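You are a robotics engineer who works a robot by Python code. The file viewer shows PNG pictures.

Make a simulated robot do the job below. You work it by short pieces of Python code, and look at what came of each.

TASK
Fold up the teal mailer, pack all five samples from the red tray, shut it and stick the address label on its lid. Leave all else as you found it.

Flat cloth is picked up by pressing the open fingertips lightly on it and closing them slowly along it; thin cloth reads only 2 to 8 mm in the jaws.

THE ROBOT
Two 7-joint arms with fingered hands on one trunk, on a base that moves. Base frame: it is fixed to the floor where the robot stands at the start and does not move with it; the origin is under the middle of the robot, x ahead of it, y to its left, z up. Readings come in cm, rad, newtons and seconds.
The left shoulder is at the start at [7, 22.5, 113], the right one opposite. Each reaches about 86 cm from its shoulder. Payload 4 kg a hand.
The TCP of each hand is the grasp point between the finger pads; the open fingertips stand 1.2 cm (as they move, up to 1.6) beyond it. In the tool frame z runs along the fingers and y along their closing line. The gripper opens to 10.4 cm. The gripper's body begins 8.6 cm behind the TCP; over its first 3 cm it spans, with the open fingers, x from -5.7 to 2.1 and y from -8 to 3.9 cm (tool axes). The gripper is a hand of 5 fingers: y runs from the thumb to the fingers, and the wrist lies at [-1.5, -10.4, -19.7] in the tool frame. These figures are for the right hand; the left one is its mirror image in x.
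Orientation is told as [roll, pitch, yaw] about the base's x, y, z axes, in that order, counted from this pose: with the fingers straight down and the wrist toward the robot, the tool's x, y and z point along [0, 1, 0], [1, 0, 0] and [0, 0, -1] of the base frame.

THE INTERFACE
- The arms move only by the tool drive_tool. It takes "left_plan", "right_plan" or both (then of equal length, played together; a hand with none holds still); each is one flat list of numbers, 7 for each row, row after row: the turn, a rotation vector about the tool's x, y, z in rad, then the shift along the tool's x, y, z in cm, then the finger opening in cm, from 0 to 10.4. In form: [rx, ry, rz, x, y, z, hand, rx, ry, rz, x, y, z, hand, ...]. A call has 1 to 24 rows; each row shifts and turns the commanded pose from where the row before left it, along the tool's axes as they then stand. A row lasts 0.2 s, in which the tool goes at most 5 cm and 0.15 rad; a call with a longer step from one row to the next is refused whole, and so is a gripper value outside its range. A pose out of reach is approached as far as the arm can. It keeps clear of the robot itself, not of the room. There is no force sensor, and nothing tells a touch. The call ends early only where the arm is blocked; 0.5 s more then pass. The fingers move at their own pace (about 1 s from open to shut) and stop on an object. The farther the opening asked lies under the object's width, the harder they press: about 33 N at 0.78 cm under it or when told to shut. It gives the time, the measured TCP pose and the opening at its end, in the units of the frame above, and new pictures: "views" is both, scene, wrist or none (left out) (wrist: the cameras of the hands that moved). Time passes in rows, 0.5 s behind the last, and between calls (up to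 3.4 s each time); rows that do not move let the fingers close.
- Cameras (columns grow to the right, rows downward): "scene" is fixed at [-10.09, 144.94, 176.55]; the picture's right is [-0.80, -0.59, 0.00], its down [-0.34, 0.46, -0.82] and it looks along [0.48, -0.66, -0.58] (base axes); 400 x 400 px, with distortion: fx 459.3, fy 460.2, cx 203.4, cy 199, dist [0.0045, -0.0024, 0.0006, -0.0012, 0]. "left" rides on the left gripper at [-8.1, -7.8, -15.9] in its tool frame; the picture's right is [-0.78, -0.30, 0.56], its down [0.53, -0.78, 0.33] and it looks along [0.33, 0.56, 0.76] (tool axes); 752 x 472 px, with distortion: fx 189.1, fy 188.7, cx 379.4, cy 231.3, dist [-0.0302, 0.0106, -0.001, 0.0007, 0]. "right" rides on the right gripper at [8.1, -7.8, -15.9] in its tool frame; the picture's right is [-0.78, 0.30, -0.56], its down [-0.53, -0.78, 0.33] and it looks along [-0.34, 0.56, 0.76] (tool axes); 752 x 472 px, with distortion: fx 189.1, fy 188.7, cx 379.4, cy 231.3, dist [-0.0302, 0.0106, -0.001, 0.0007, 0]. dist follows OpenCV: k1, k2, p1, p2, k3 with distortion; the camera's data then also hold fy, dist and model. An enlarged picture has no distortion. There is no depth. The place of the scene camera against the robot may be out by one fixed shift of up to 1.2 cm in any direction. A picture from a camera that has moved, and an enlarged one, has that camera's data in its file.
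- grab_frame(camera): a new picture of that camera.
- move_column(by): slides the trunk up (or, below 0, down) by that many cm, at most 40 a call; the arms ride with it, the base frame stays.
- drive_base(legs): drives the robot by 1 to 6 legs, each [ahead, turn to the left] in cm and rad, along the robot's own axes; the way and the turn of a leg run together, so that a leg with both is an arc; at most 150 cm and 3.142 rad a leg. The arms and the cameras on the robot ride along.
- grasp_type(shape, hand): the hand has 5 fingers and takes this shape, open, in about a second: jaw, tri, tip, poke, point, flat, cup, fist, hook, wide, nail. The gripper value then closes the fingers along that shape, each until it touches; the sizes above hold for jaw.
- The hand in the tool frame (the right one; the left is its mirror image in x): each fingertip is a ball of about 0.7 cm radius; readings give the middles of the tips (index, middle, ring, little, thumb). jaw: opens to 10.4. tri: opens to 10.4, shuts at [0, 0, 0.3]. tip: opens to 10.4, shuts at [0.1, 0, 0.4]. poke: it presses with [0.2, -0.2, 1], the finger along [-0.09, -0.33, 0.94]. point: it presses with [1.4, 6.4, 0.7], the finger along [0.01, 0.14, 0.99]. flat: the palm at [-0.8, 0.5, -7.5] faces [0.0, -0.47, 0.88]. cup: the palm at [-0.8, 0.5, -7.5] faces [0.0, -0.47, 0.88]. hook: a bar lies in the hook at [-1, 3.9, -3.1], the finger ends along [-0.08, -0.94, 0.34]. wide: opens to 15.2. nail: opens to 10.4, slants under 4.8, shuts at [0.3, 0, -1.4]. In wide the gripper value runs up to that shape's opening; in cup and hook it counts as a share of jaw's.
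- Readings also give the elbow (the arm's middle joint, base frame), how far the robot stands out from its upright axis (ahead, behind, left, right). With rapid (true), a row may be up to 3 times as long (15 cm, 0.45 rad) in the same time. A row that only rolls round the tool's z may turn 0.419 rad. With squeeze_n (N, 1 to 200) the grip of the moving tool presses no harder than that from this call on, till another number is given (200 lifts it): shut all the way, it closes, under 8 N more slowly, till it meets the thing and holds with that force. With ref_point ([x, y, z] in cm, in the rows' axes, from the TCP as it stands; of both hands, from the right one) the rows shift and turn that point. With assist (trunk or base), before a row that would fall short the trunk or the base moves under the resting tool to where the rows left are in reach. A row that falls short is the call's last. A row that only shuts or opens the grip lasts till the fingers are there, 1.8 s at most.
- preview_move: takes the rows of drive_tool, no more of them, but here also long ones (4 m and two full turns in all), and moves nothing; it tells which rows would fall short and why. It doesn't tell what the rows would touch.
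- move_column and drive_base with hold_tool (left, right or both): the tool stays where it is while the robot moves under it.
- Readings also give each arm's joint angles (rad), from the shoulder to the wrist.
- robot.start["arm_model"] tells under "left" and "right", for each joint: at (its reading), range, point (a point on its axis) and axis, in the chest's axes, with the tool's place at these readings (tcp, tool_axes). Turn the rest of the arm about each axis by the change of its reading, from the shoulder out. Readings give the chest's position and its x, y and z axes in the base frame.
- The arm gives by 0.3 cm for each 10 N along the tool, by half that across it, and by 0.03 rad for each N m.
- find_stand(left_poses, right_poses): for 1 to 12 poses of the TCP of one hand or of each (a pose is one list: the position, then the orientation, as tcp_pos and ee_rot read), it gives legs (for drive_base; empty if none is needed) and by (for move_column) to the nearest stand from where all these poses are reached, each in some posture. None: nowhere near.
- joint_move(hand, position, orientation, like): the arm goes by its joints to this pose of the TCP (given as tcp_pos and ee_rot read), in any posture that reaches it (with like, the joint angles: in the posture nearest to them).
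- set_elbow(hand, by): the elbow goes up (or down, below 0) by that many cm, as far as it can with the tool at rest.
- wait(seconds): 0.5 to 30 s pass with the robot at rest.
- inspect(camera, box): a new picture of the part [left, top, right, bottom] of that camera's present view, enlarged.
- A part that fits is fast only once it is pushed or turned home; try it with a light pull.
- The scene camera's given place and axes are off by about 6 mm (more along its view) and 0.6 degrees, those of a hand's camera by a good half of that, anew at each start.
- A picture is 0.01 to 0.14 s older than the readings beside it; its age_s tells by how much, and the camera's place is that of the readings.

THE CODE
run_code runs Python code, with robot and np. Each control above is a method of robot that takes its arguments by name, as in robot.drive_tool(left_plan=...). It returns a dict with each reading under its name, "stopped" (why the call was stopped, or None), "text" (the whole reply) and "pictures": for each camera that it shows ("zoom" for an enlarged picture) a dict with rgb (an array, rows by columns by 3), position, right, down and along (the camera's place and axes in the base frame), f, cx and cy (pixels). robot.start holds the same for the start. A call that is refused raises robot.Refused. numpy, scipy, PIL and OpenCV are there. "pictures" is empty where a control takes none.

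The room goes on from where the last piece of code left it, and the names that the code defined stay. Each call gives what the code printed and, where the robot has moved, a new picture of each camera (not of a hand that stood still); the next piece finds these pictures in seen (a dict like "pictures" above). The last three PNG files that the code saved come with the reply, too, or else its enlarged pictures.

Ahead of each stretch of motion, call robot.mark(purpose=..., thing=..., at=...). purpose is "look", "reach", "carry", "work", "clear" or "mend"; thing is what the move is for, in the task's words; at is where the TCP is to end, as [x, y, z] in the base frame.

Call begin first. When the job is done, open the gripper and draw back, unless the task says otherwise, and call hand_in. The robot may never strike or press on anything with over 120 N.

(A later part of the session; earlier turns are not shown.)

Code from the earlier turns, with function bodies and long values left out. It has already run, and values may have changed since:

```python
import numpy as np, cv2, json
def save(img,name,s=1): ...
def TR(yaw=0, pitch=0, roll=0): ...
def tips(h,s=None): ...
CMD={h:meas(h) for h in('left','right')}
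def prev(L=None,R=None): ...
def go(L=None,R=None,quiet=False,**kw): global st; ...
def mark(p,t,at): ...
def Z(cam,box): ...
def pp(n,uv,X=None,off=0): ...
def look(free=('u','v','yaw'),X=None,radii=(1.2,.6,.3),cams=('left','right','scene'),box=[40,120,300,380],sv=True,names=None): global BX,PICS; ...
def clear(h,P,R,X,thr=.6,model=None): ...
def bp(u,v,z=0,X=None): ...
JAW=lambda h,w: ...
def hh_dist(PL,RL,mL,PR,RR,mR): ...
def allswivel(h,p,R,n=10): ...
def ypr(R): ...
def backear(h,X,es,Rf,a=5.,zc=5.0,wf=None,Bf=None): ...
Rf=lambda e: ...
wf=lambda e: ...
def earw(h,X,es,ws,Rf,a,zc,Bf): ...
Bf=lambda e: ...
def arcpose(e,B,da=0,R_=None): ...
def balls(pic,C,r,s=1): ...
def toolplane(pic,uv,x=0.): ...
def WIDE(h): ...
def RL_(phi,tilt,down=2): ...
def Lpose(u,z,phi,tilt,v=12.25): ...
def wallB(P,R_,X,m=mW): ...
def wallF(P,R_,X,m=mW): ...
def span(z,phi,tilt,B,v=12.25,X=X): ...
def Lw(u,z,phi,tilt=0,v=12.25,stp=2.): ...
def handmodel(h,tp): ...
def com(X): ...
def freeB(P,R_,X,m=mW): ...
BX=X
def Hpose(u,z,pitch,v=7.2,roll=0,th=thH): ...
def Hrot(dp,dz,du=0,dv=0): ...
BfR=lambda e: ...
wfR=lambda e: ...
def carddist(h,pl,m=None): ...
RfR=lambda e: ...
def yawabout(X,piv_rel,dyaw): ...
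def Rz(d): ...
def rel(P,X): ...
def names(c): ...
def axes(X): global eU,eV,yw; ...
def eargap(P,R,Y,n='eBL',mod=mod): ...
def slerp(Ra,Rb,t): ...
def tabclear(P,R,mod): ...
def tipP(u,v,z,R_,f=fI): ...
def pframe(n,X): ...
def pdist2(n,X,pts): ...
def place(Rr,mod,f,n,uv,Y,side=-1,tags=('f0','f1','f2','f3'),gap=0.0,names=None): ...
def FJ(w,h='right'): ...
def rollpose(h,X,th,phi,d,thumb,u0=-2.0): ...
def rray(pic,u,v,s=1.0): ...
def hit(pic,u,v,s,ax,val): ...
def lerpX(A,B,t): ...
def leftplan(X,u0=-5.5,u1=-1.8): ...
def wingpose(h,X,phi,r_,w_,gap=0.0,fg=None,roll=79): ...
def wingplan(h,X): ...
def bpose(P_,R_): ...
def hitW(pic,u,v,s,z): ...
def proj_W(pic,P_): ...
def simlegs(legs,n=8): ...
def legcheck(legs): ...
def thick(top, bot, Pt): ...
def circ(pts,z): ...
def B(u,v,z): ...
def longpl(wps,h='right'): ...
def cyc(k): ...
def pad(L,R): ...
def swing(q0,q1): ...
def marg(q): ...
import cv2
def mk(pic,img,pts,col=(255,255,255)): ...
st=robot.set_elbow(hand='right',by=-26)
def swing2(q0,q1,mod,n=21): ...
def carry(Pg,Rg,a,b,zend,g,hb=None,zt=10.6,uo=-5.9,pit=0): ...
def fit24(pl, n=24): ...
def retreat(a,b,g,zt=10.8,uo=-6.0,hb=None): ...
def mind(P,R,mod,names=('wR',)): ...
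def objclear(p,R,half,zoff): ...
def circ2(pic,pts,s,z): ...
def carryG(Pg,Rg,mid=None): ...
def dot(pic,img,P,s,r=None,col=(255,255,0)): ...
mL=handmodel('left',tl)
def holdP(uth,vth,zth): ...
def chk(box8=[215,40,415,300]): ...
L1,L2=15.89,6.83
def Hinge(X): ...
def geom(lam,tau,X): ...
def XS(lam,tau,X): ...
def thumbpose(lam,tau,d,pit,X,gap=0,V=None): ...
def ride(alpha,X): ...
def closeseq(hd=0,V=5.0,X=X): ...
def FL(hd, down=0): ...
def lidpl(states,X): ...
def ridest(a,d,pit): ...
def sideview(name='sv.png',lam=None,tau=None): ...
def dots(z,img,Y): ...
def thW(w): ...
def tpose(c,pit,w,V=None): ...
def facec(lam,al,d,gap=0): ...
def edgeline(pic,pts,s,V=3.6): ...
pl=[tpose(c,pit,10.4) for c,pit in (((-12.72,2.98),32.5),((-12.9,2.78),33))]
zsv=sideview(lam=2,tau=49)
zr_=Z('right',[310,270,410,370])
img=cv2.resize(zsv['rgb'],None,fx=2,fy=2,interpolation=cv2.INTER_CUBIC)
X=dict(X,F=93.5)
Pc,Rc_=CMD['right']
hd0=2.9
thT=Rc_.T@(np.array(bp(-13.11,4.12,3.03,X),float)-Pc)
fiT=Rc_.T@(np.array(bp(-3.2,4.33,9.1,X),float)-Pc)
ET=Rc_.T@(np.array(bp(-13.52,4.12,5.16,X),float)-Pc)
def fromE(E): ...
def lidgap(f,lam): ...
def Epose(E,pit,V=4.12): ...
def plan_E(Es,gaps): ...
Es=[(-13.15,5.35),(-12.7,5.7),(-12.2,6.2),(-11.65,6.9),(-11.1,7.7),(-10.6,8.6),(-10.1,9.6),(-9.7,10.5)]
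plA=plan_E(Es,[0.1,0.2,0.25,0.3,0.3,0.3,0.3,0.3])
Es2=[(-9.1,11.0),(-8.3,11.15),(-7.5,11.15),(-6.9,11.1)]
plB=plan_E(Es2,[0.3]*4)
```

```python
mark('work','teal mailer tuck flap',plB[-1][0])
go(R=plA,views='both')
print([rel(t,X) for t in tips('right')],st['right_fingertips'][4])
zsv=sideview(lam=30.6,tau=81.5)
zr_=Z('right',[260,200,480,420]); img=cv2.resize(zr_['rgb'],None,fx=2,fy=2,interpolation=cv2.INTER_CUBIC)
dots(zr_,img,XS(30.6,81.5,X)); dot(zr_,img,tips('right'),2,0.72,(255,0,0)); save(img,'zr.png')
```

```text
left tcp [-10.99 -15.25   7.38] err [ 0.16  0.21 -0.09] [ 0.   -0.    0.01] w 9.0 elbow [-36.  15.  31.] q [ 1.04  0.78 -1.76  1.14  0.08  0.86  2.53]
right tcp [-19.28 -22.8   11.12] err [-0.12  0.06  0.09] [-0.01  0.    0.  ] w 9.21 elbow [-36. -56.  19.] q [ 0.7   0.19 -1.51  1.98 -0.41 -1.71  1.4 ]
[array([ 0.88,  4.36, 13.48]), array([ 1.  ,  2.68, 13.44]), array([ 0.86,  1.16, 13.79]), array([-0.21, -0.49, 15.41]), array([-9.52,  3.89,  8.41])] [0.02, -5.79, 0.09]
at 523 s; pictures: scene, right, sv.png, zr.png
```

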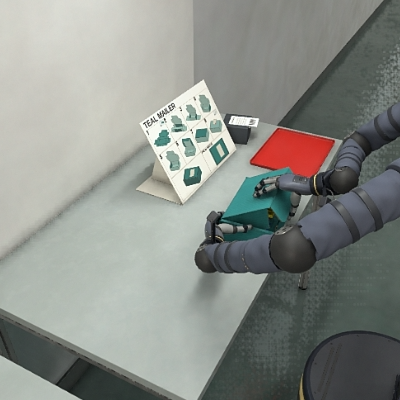

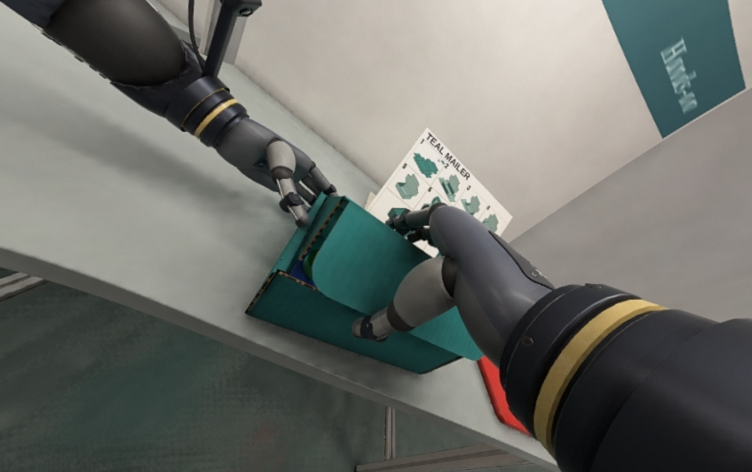

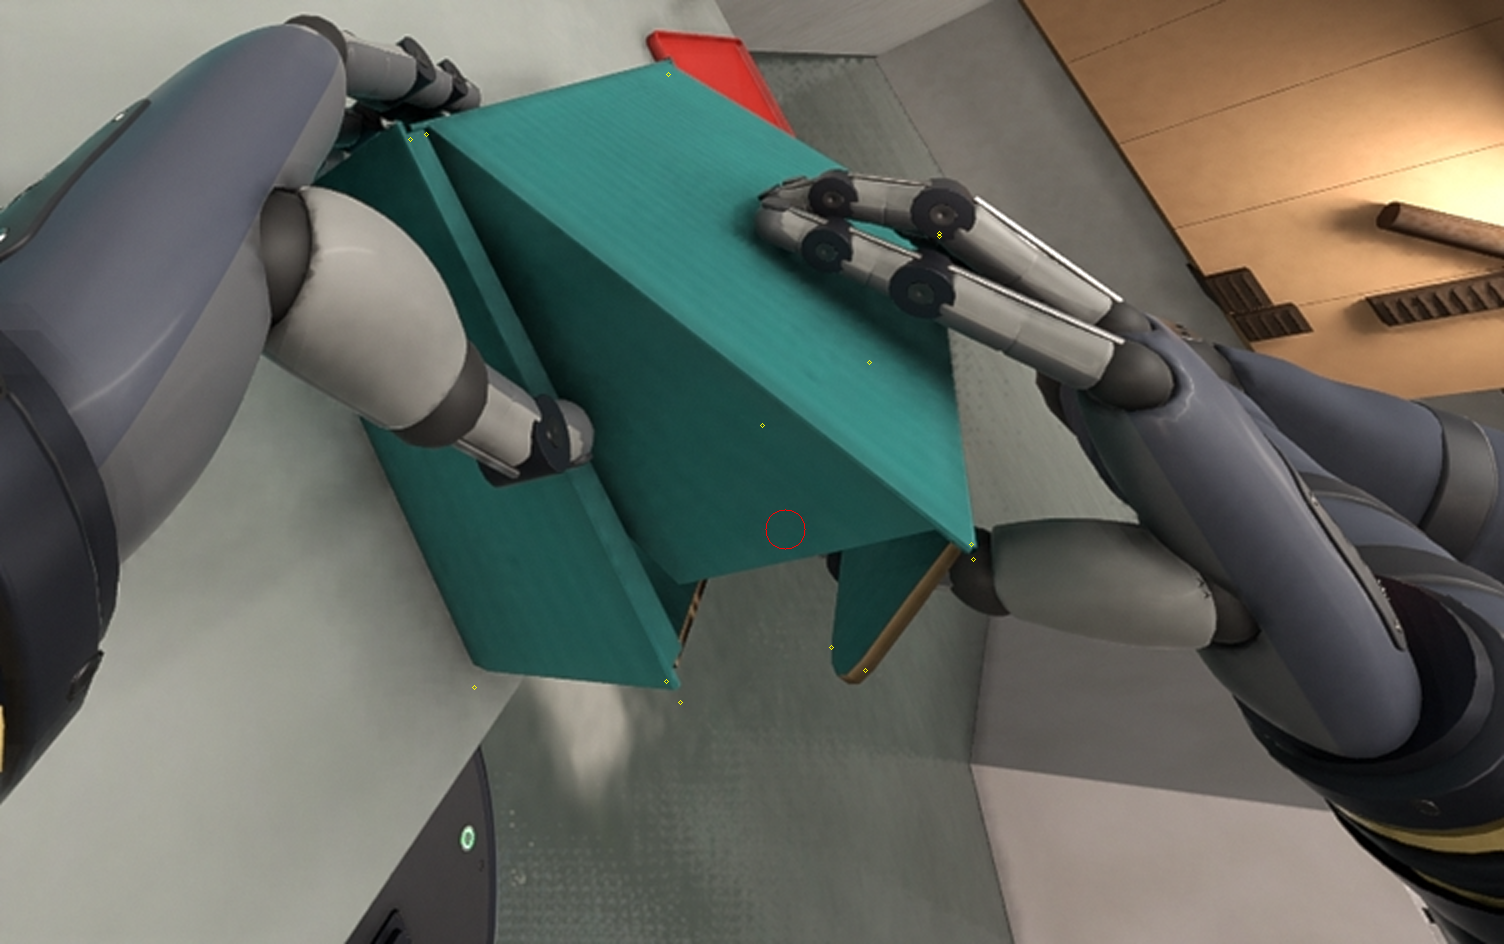

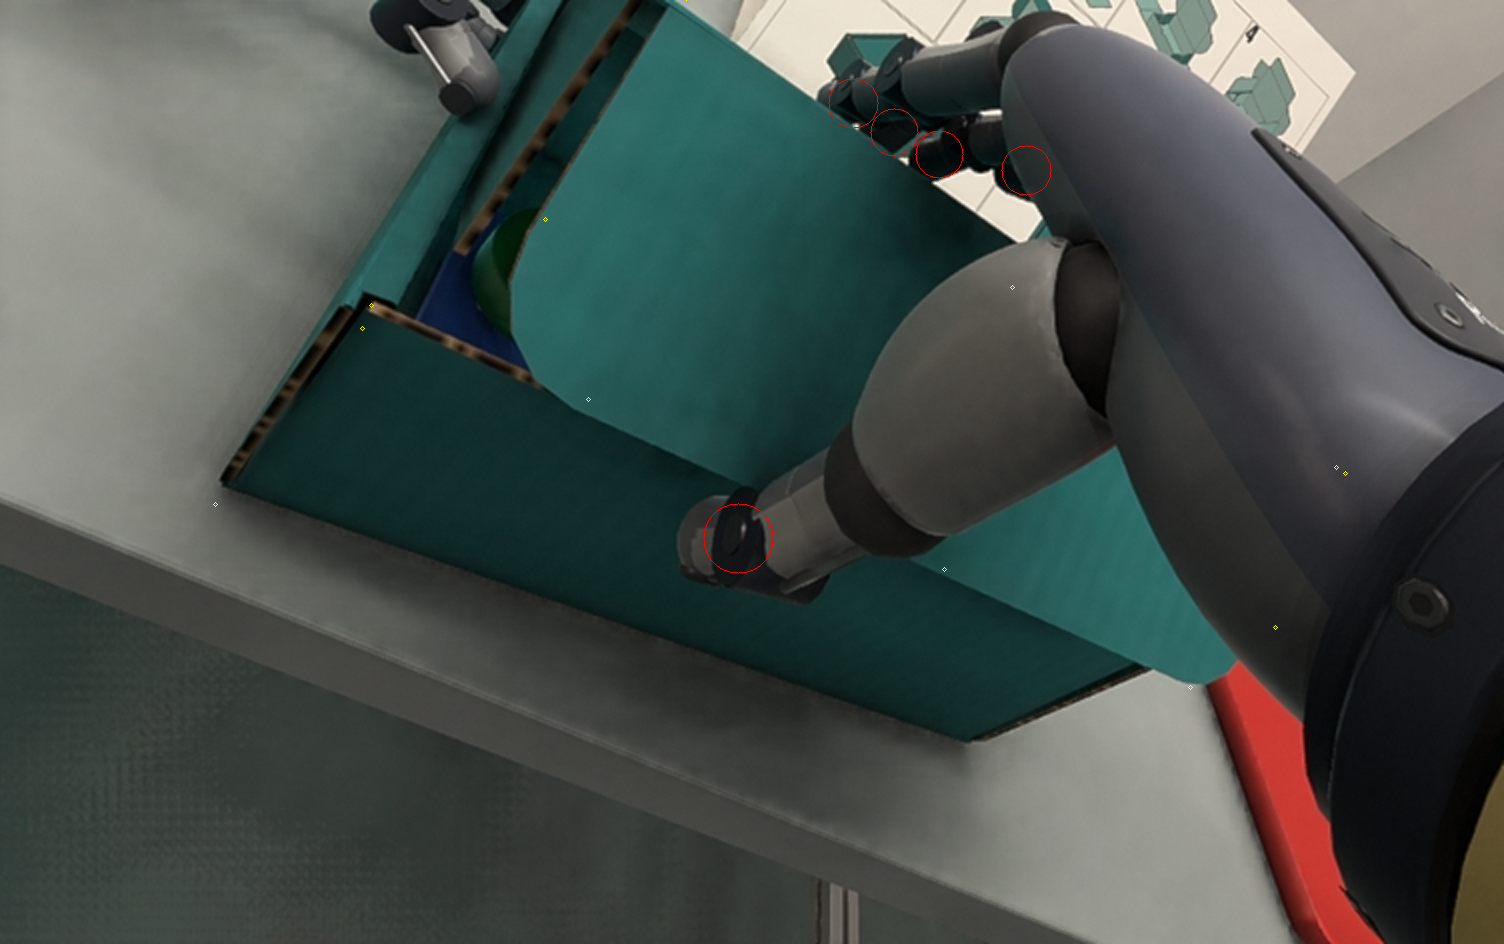

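```python
X2=look(free=('u','v','yaw','lid','tuck','F','B'),X=dict(XS(30.6,80,dict(X,u=-14.4,v=-26.45,yaw=4.4)),wL=90,wR=90,F=93),box=[190,130,340,280],sv=False)
print(180-BX['B']-BX['lid'])
Xa=dict(BX)
X2=look(free=('u','v','yaw','lid','tuck','F','dz','tp'),X=Xa,box=[190,130,340,280],sv=False)
Xb=dict(BX)
img=cv2.resize(zsv['rgb'],None,fx=2,fy=2,interpolation=cv2.INTER_CUBIC); dots(zsv,img,Xa); save(img,'sv.png')
img=cv2.resize(zr_['rgb'],None,fx=2,fy=2,interpolation=cv2.INTER_CUBIC); dots(zr_,img,Xa); save(img,'zr.png')
print([rel(t,Xa) for t in tips('left')]); print([rel(t,Xa) for t in tips('right')])
```

```text
{'u': (-14.2, ''), 'v': (-26.34, ''), 'yaw': (5.06, ''), 'lid': (61.0, 80), 'tuck': (78.59, 53), 'F': (89.88, 53), 'B': (89.57, 54)} med 0.045
29.42843772386852
{'u': (-14.24, ''), 'v': (-26.21, ''), 'yaw': (4.82, ''), 'lid': (60.99, 121), 'tuck': (80.22, 54), 'F': (90.81, 45), 'dz': (0.27, ''), 'tp': (-0.28, '')} med 0.063
[array([9.2 , 7.87, 6.79]), array([9.16, 8.09, 5.15]), array([9.21, 8.86, 3.51]), array([ 9.59, 11.08,  2.58]), array([-0.74, 13.11,  8.44])]
[array([ 0.54,  4.38, 13.48]), array([ 0.63,  2.7 , 13.44]), array([ 0.44,  1.19, 13.79]), array([-0.66, -0.45, 15.41]), array([-9.86,  4.17,  8.41])]
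at 527 s; pictures: sv.png, zr.png
```

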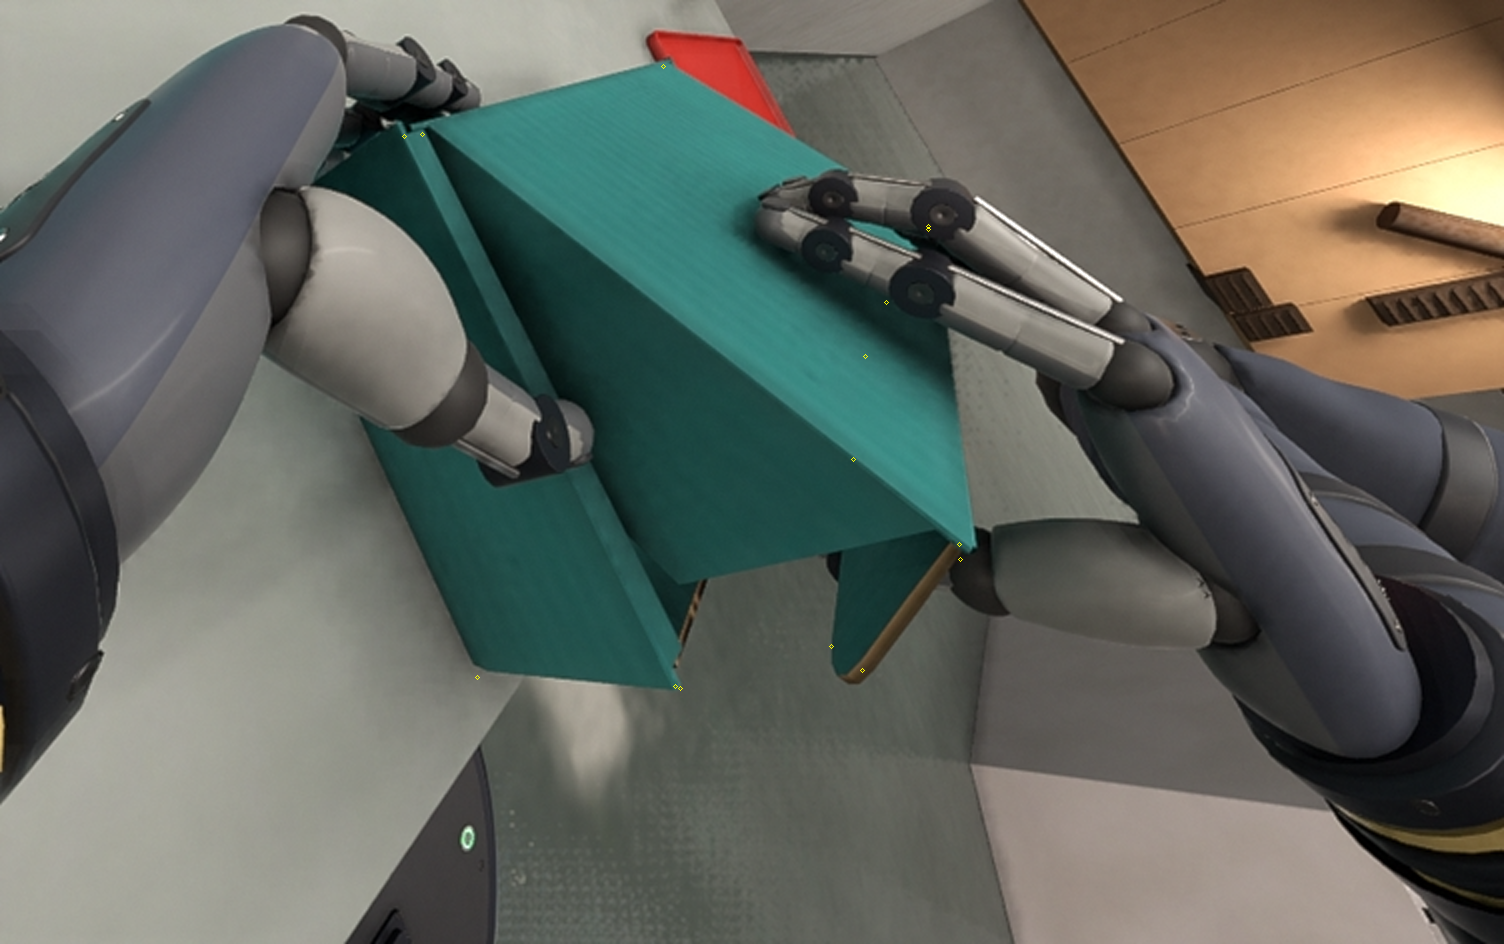

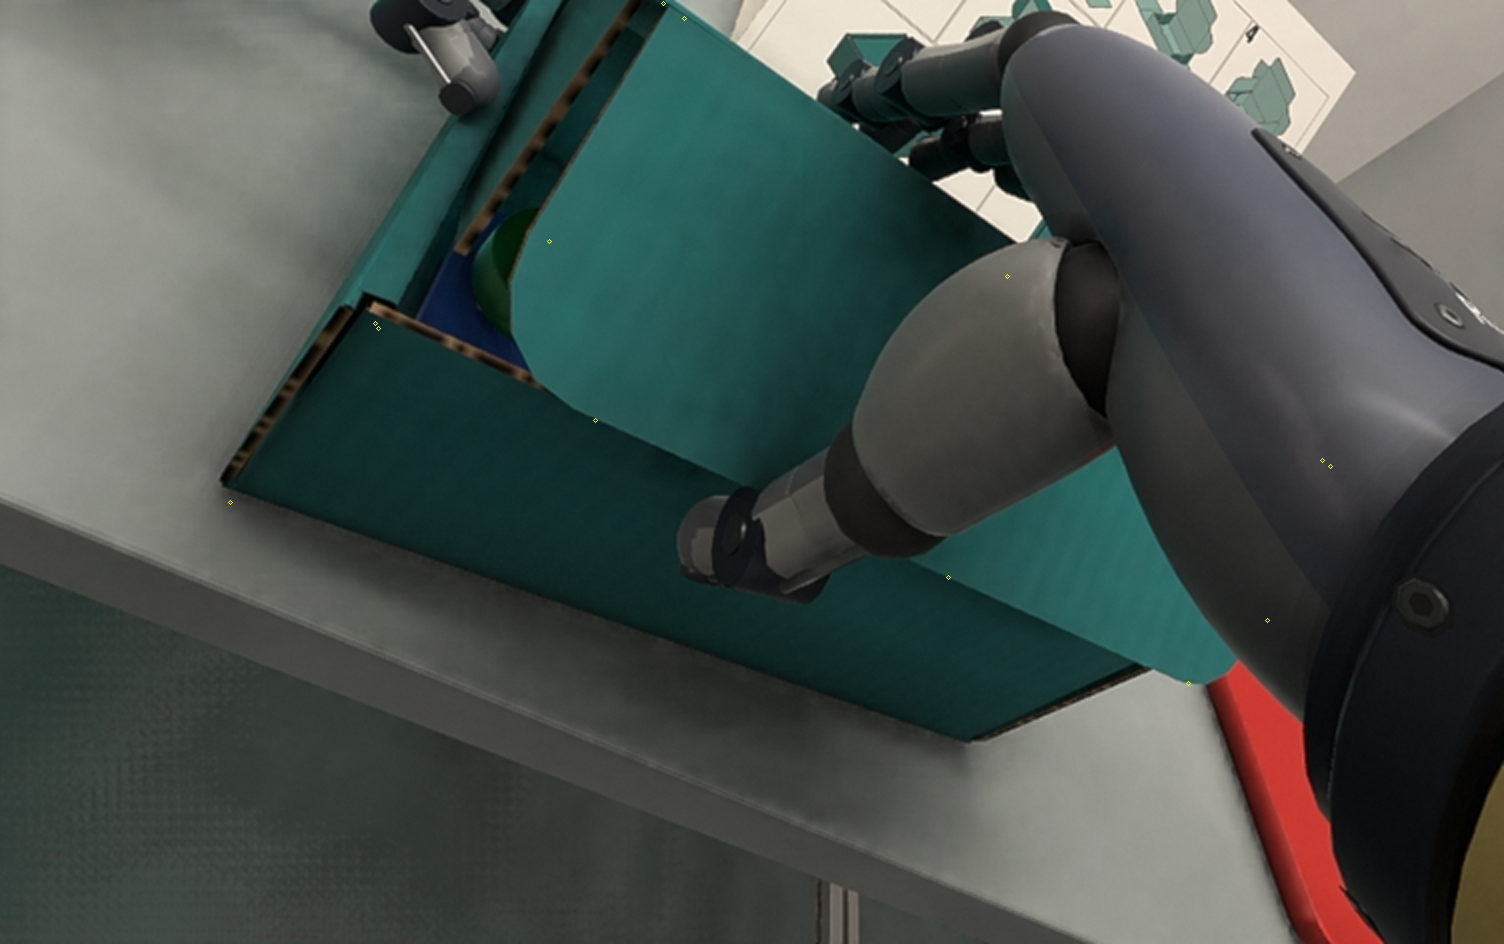

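```python
X=dict(X,u=-14.25,v=-26.3,yaw=4.9,B=89.3,F=92.5); hd0=3.8
Pc,Rc_=CMD['right']; print('E now',rel(Pc+Rc_@ET,X),'ball',rel(Pc+Rc_@thT,X))
Es2=[(-9.6,10.95),(-9.0,11.2),(-8.3,11.3),(-7.6,11.3),(-7.0,11.2)]
Vs=np.linspace(4.42,4.75,5); plB=[]
for E,V in zip(Es2,Vs):
    lam,tau=fromE(E)
    for pit in np.arange(5,45,0.25):
        p,R=Epose(E,pit,V)
        if lidgap(rel(p+R@fiT,X),lam)>=0.15: break
    print(E,'lam %.1f tau %.1f pit %.1f'%(lam,tau,pit),'ball',rel(p+R@thT,X),'fing',rel(p+R@fiT,X),clear('right',p,R,XS(lam,tau,X),1.0,JAW('right',10.2)))
    plB.append((p,R,10.4))
r=prev(R=plB)
go(R=plB,views='both')
print([rel(t,X) for t in tips('right')],st['right_fingertips'][4])
zsv=sideview(lam=lam,tau=tau)
zr_=Z('right',[260,200,480,420]); img=cv2.resize(zr_['rgb'],None,fx=2,fy=2,interpolation=cv2.INTER_CUBIC)
dots(zr_,img,XS(lam,tau,X)); dot(zr_,img,tips('right'),2,0.72,(255,0,0)); save(img,'zr.png')
```

```text
E now [-10.     4.32  10.5 ] ball [-9.81  4.32  8.34]
(-9.6, 10.95) lam 32.3 tau 82.6 pit 24.8 ball [-9.5   4.42  8.78] fing [ 1.18  4.56 13.37] F:thv0.9 lid:f1v0.1 tuck:thv-0.7
(-9.0, 11.2) lam 34.4 tau 87.7 pit 23.0 ball [-8.97  4.51  9.03] fing [ 1.85  4.64 13.29] F:thv0.6 lid:f1v0.0 tuck:thv-0.7
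(-8.3, 11.3) lam 36.1 tau 93.7 pit 21.2 ball [-8.33  4.59  9.13] fing [ 2.61  4.72 13.06] F:thv0.3 lid:f1v0.0 tuck:thv-0.7
(-7.6, 11.3) lam 37.4 tau 99.7 pit 19.2 ball [-7.71  4.67  9.13] fing [ 3.36  4.8  12.68] F:th^0.2 lid:f1v0.0 tuck:thv-0.7
(-7.0, 11.2) lam 38.0 tau 104.9 pit 17.8 ball [-7.16  4.76  9.04] fing [ 3.99  4.89 12.29] F:th^0.3 lid:f1v0.0 tuck:thv-0.7
n 5 k 1 every row is in reach
right fingertips at the last pose, as now bent (base frame): [[47.0, 48.9, 98.2], [47.5, 47.2, 98.2], [47.8, 45.7, 98.6], [47.4, 43.9, 100.3], [36.5, 45.9, 95.0]]
left tcp [-10.93 -15.27   7.35] err [ 0.22  0.18 -0.12] [ 0.   -0.    0.01] w 9.62 elbow [-36.  15.  31.] q [ 1.04  0.78 -1.76  1.14  0.08  0.87  2.53]
right tcp [-16.36 -22.06  10.81] err [-0.17  0.04 -0.02] [0. 0. 0.] w 9.04 elbow [-34. -55.  20.] q [ 0.73  0.16 -1.37  1.9  -0.17 -1.65  1.31]
[array([ 3.85,  4.89, 12.29]), array([ 3.96,  3.21, 12.22]), array([ 3.86,  1.69, 12.57]), array([ 3.06,  0.02, 14.32]), array([-7.03,  4.64,  9.04])] [0.14, -5.58, 0.08]
at 532 s; pictures: scene, right, left, sv.png, zr.png
```

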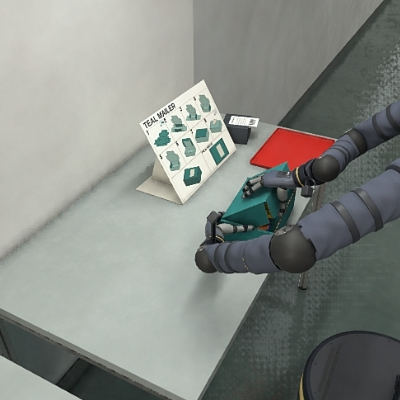

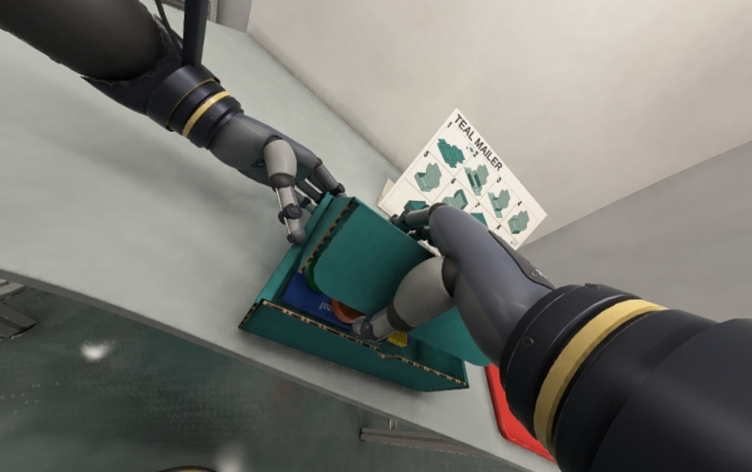

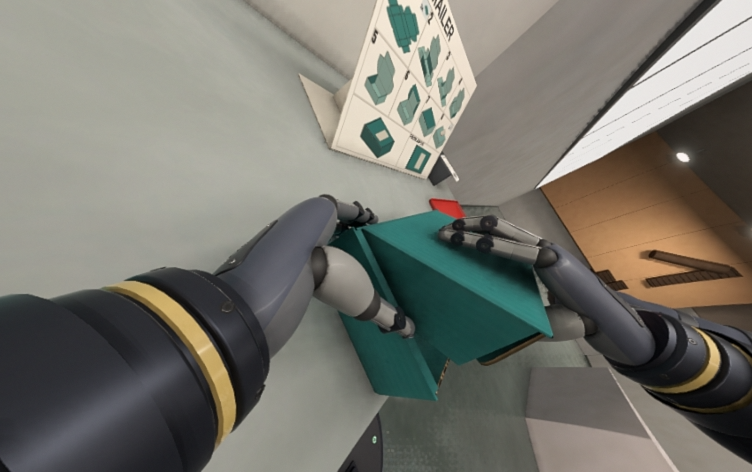

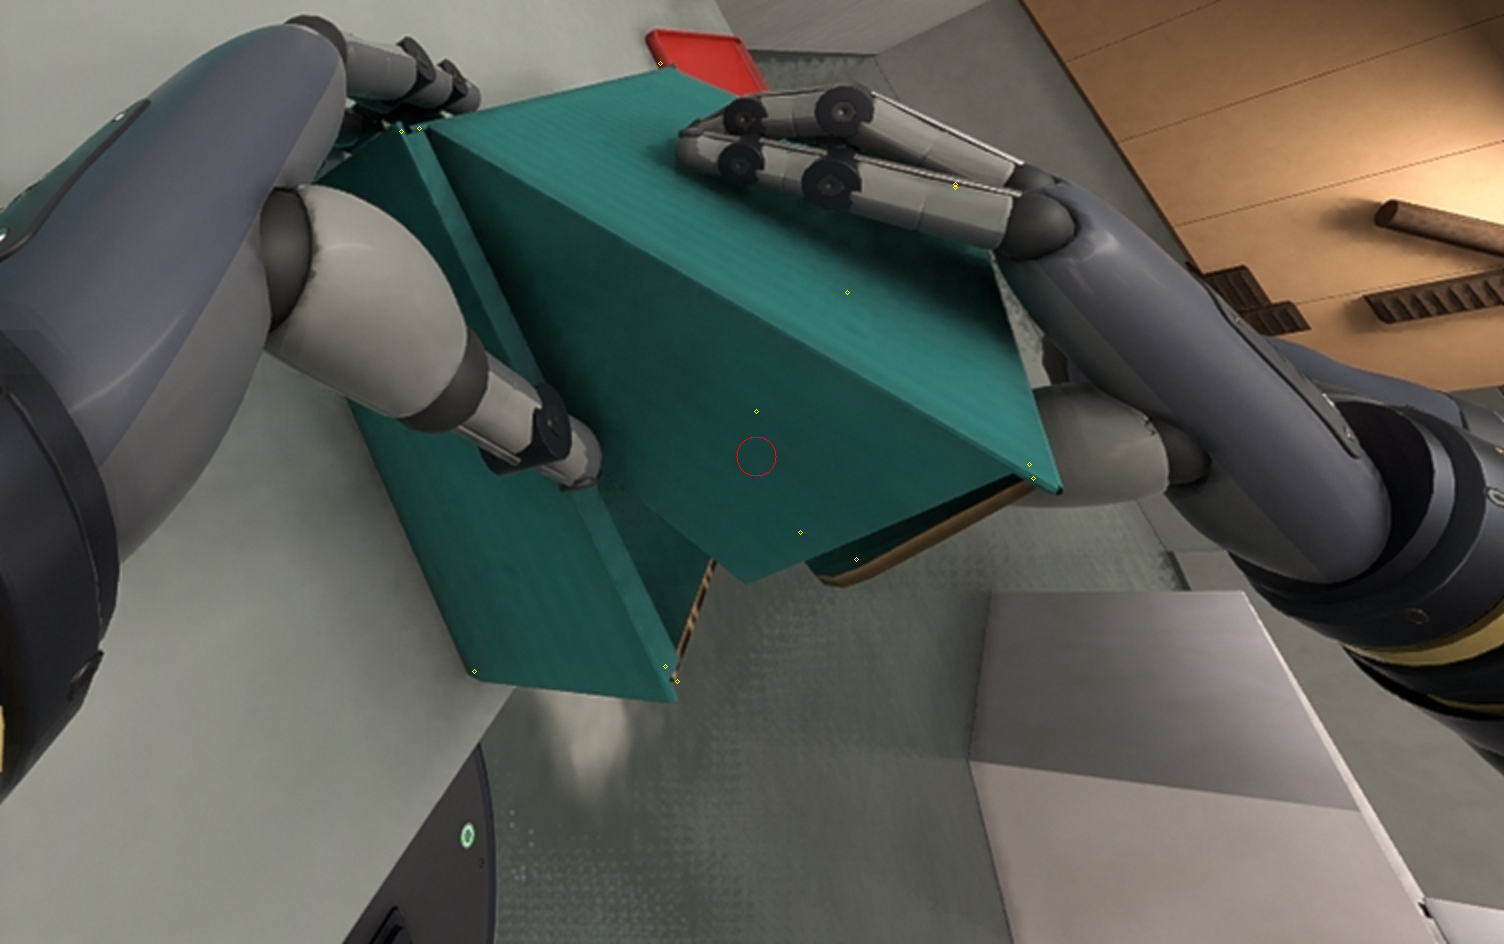

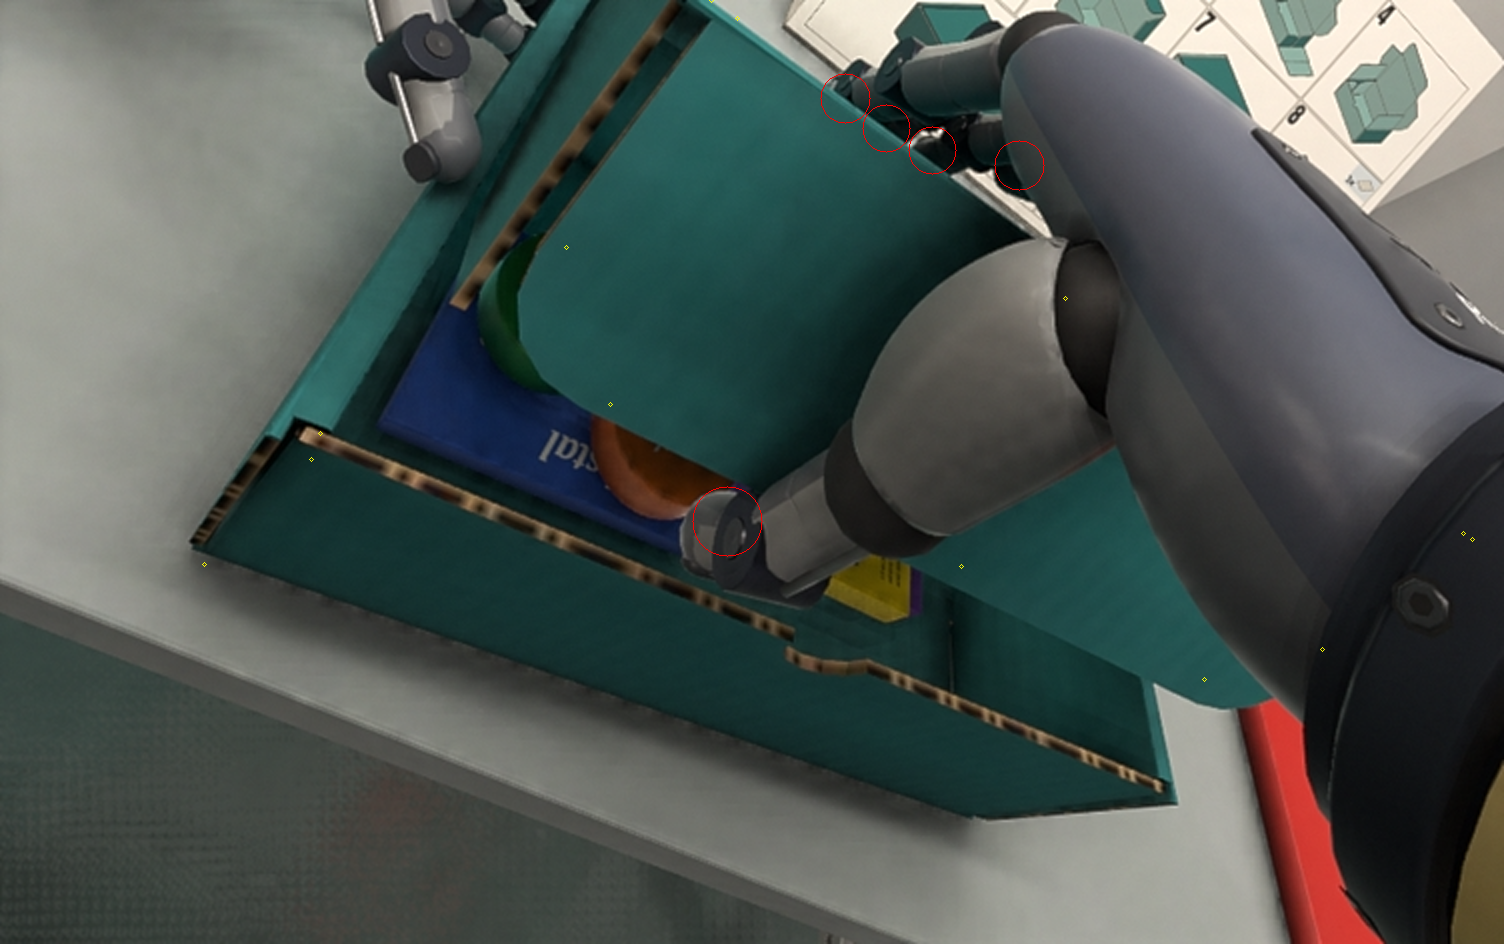

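```python
X2=look(free=('u','v','yaw','lid','tuck','F','B'),X=dict(XS(37.5,102,dict(X,u=-14.6,v=-26.2,yaw=3.8)),wL=90,wR=90,F=93),box=[190,130,340,280],sv=False)
Xa=dict(BX); print(180-BX['B']-BX['lid'])
img=cv2.resize(zsv['rgb'],None,fx=2,fy=2,interpolation=cv2.INTER_CUBIC); dots(zsv,img,Xa); save(img,'sv.png')
print([rel(t,Xa) for t in tips('left')]); print([rel(t,Xa) for t in tips('right')])
print('wall top',[rel(hitW(zr_,u,v,2,7.7),Xa) for u,v in ((310,436),(640,572),(1000,717),(1160,787))])
print('wall foot',[rel(hitW(zr_,u,v,2,0.1),Xa) for u,v in ((200,548),(600,688),(970,817))])
print('tip',rel(pp('tuck',(38.33,4),Xa),Xa), [rel(hitW(zr_,u,v,2,11.0),Xa) for u,v in ((620,427),(1000,604),(1200,703))])
```

```text
{'u': (-14.52, ''), 'v': (-26.03, ''), 'yaw': (3.69, ''), 'lid': (53.25, 111), 'tuck': (102.59, 61), 'F': (91.03, 94), 'B': (88.94, 69)} med 0.046
37.816218719071095
[array([9.37, 7.72, 6.76]), array([9.22, 7.96, 5.09]), array([9.36, 8.77, 3.55]), array([ 9.69, 10.94,  2.55]), array([-1.2 , 12.86,  8.43])]
[array([ 4.  ,  4.69, 12.29]), array([ 4.14,  3.01, 12.22]), array([ 4.08,  1.49, 12.57]), array([ 3.31, -0.2 , 14.32]), array([-6.88,  4.21,  9.04])]
wall top [array([-7.9 , 12.01,  7.7 ]), array([-7.91,  5.2 ,  7.7 ]), array([-7.85, -5.41,  7.7 ]), array([ -7.95, -11.78,   7.7 ])]
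wall foot [array([-7.99, 12.32,  0.1 ]), array([-8.03,  1.82,  0.1 ]), array([ -8.07, -12.4 ,   0.1 ])]
tip [-7.22  4.   11.26] [array([-7.13,  7.86, 11.  ]), array([-7.03, -1.84, 11.  ]), array([-7.09, -9.03, 11.  ])]
at 534 s; pictures: sv.png
```

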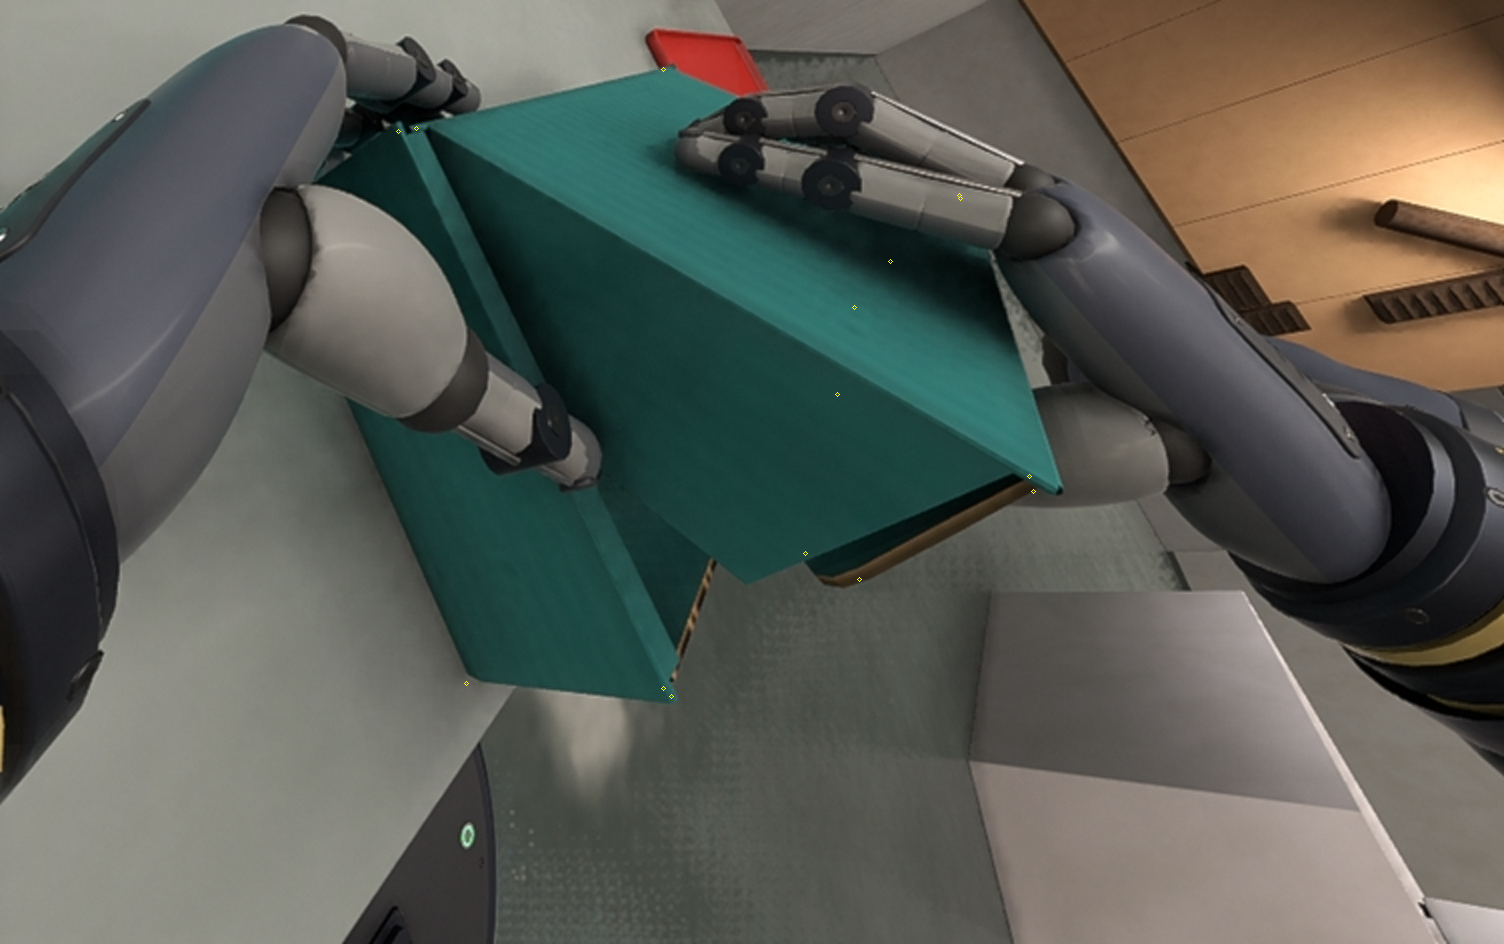

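```python
X=dict(Xa,F=91.5); Pc,Rc_=CMD['right']; b0=rel(Pc+Rc_@thT,X); print('ball cmd',b0,'fing',rel(Pc+Rc_@fiT,X),lidgap(rel(Pc+Rc_@fiT,X),37.8))
def ballpose(b,lam,gp=-0.1,V=None):
    for pit in np.arange(-10,45,0.1):
        R=TR(hd0,pit); p=np.array(bp(b[0],b0[1] if V is None else V,b[1],X),float)-R@thT
        if lidgap(rel(p+R@fiT,X),lam)>=gp: return p,R,pit
plC=[]
for lam,bu,bz in ((36,-7.05,9.0),(33.5,-7.15,8.95),(31,-7.27,8.9),(28.5,-7.38,8.88),(26,-7.48,8.86),(23.5,-7.58,8.85),(21,-7.68,8.85),(18.5,-7.85,8.85)):
    p,R,pit=ballpose((bu,bz),lam); plC.append((p,R,10.4))
    print(lam,round(pit,1),'fing',rel(p+R@fiT,X),clear('right',p,R,XS(lam,106,X),1.0,JAW('right',10.2)),hh_dist(CMD['left'][0],CMD['left'][1],mL,p,R,JAW('right',10.2)))
r=prev(R=plC)
mark('work','teal mailer lid',plC[-1][0])
go(R=plC,views='both')
print([rel(t,X) for t in tips('right')],st['right_fingertips'])
zsv=sideview(lam=18.5,tau=106)
zr_=Z('right',[240,180,480,420]); img=cv2.resize(zr_['rgb'],None,fx=2,fy=2,interpolation=cv2.INTER_CUBIC)
dots(zr_,img,XS(18.5,106,X)); dot(zr_,img,tips('right'),2,0.72,(255,0,0)); save(img,'zr.png')
```

```text
ball cmd [-7.01  4.32  9.04] fing [ 4.14  4.68 12.29] 0.25350120107219454
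36 14.0 fing [ 4.29  4.68 11.51] F:th^0.4 lid:f1v-0.2 tuck:thv-0.7 f0-f0 5.3
33.5 13.0 fing [ 4.23  4.68 11.27] F:th^0.3 lid:f1v-0.3 tuck:thv-0.8 f0-f0 5.2
31 12.2 fing [ 4.15  4.68 11.06] F:th^0.2 lid:f1v-0.3 tuck:thv-0.8 f0-f0 5.1
28.5 11.2 fing [ 4.07  4.68 10.84] F:th^0.1 lid:f1v-0.3 tuck:thv-0.6 f0-f0 5.1
26 10.2 fing [ 4.    4.68 10.62] F:th^0.0 lid:f1v-0.3 tuck:thv-0.5 f0-f0 5.0
23.5 9.2 fing [ 3.93  4.68 10.41] F:th^-0.1 lid:th^-0.4 tuck:thv-0.4 f0-f0 4.9
21 8.2 fing [ 3.86  4.68 10.2 ] F:th^-0.1 lid:th^-0.5 tuck:thv-0.5 f0-f0 4.9
18.5 7.3 fing [ 3.71  4.68 10.02] F:th^-0.1 lid:th^-0.4 tuck:thv-0.5 f0-f0 4.9
n 8 k 1 every row is in reach
right fingertips at the last pose, as now bent (base frame): [[46.6, 48.8, 96.0], [47.1, 47.1, 95.9], [47.4, 45.6, 96.3], [47.3, 43.9, 98.1], [35.7, 45.7, 94.7]]
left tcp [-11.14 -15.34   7.42] err [ 0.01  0.12 -0.05] [ 0.   -0.    0.01] w 9.62 elbow [-36.  15.  31.] q [ 1.04  0.78 -1.76  1.14  0.08  0.87  2.53]
right tcp [-16.74 -22.02   9.87] err [0.06 0.11 0.27] [ 0.   -0.03 -0.  ] w 9.05 elbow [-34. -54.  20.] q [ 0.74  0.14 -1.3   1.86 -0.01 -1.67  1.26]
[array([ 3.69,  4.78, 10.44]), array([ 3.81,  3.01, 10.34]), array([ 3.78,  1.26, 10.67]), array([ 3.39, -0.16, 12.6 ]), array([-7.78,  4.36,  8.95])] [[0.64, 5.67, 0.32], [-1.13, 5.77, 0.43], [-2.88, 5.8, 0.1], [-4.29, 5.72, -1.87], [0.2, -5.89, 0.01]]
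at 539 s; pictures: scene, right, sv.png, zr.png
```

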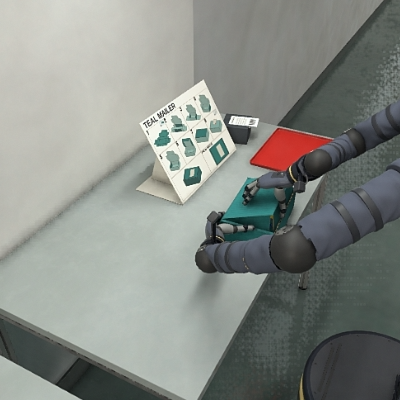

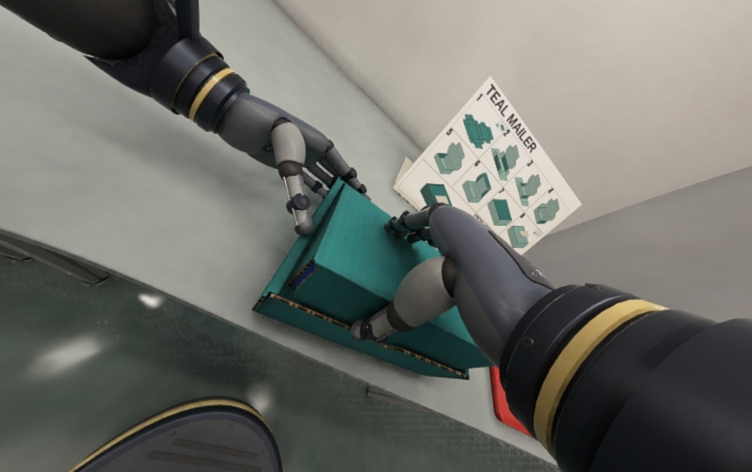

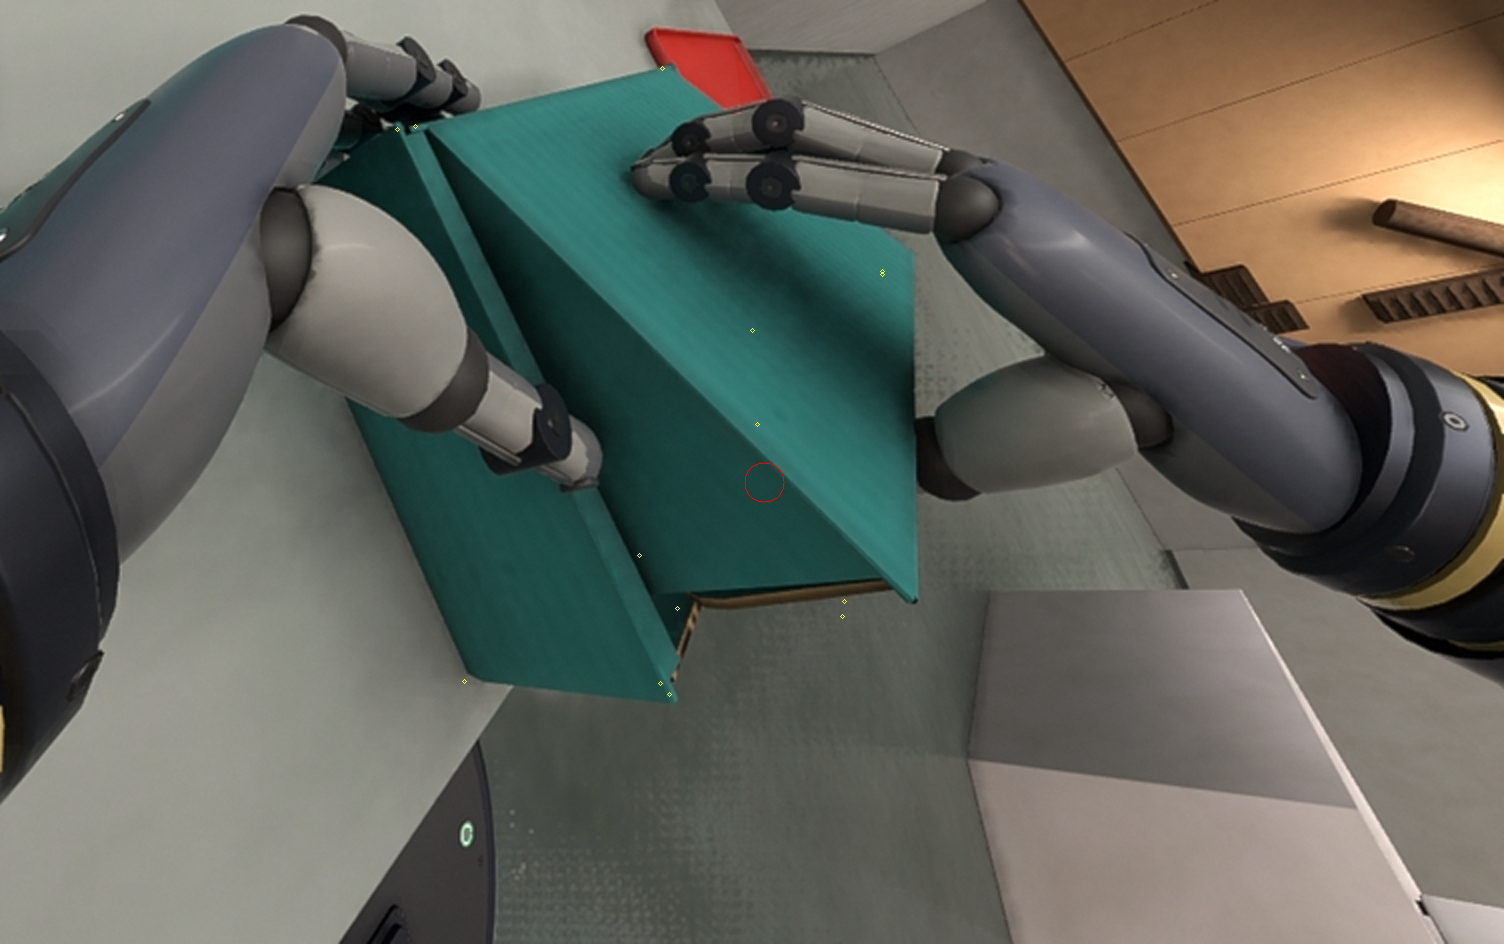

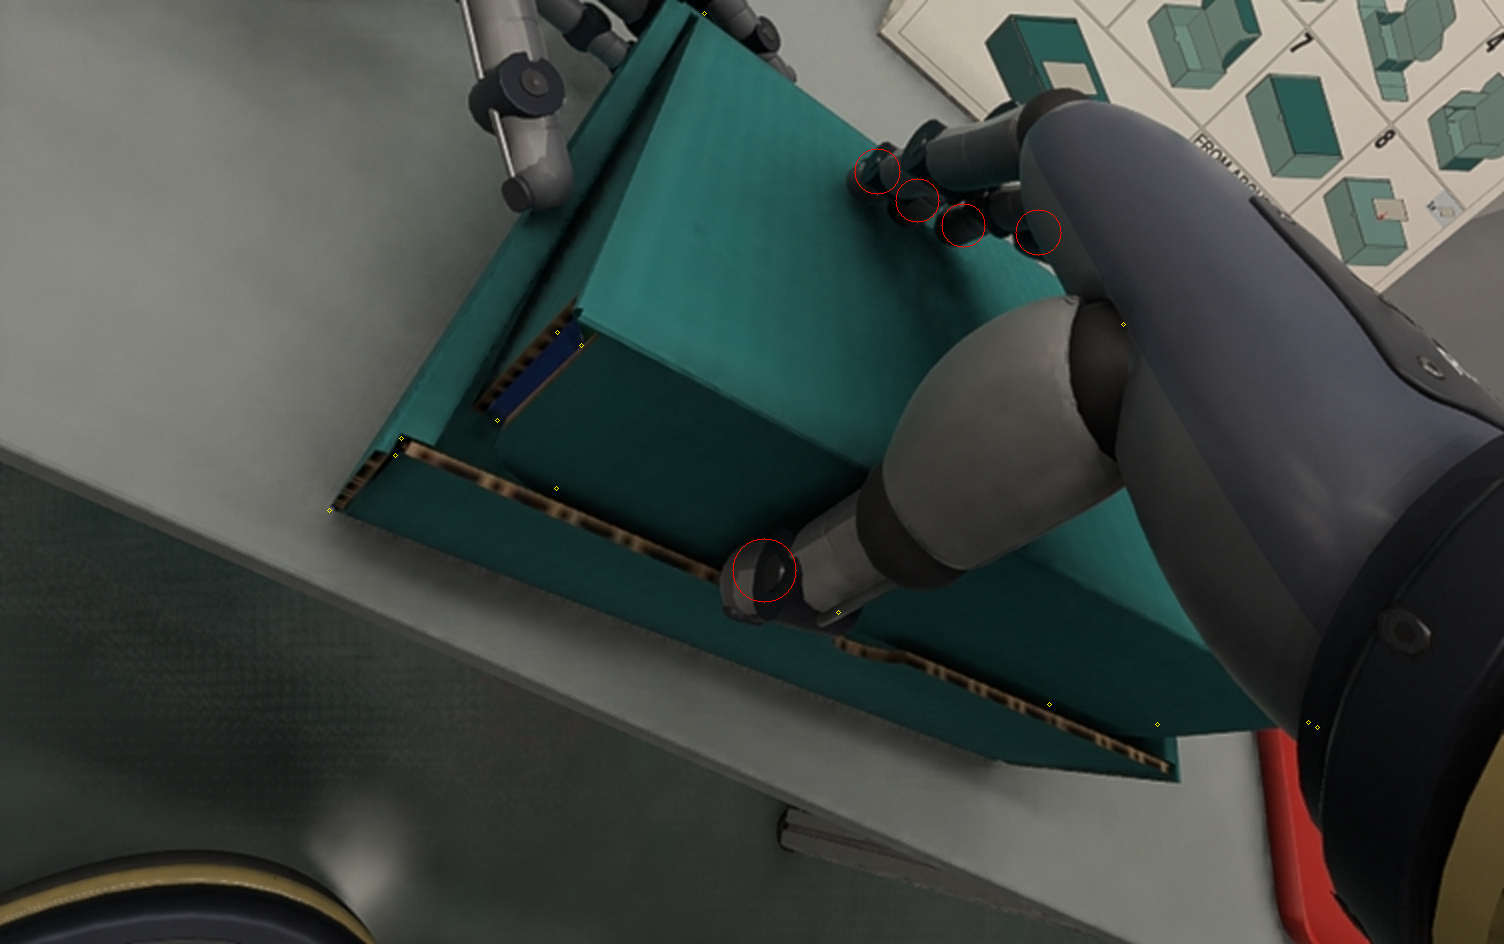

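```python
X2=look(free=('u','v','yaw','lid','tuck','F','B'),X=dict(XS(24.5,105,X),wL=90,wR=90),box=[190,130,340,280],sv=False)
Xa=dict(BX); print(180-BX['B']-BX['lid'])
print('tip',rel(pp('tuck',(38.33,4),Xa),Xa),'wall',rel(pp('F',(-15.61,4),Xa),Xa))
print([rel(t,Xa) for t in tips('right')])
za=Z('right',[255,270,375,345]); save(za['rgb'],'za.png',1.6)
zb=Z('right',[385,325,485,390]); save(zb['rgb'],'zb.png',1.6)
```

```text
{'u': (-14.61, ''), 'v': (-26.02, ''), 'yaw': (3.87, ''), 'lid': (67.7, 61), 'tuck': (103.5, 62), 'F': (90.73, 89), 'B': (89.27, 66)} med 0.045
23.031200815406606
tip [-7.55  4.    7.17] wall [-8.01  4.    7.7 ]
[array([ 3.8 ,  4.75, 10.44]), array([ 3.91,  2.98, 10.34]), array([ 3.88,  1.23, 10.67]), array([ 3.48, -0.19, 12.6 ]), array([-7.67,  4.36,  8.95])]
at 544 s; pictures: za.png, zb.png
```

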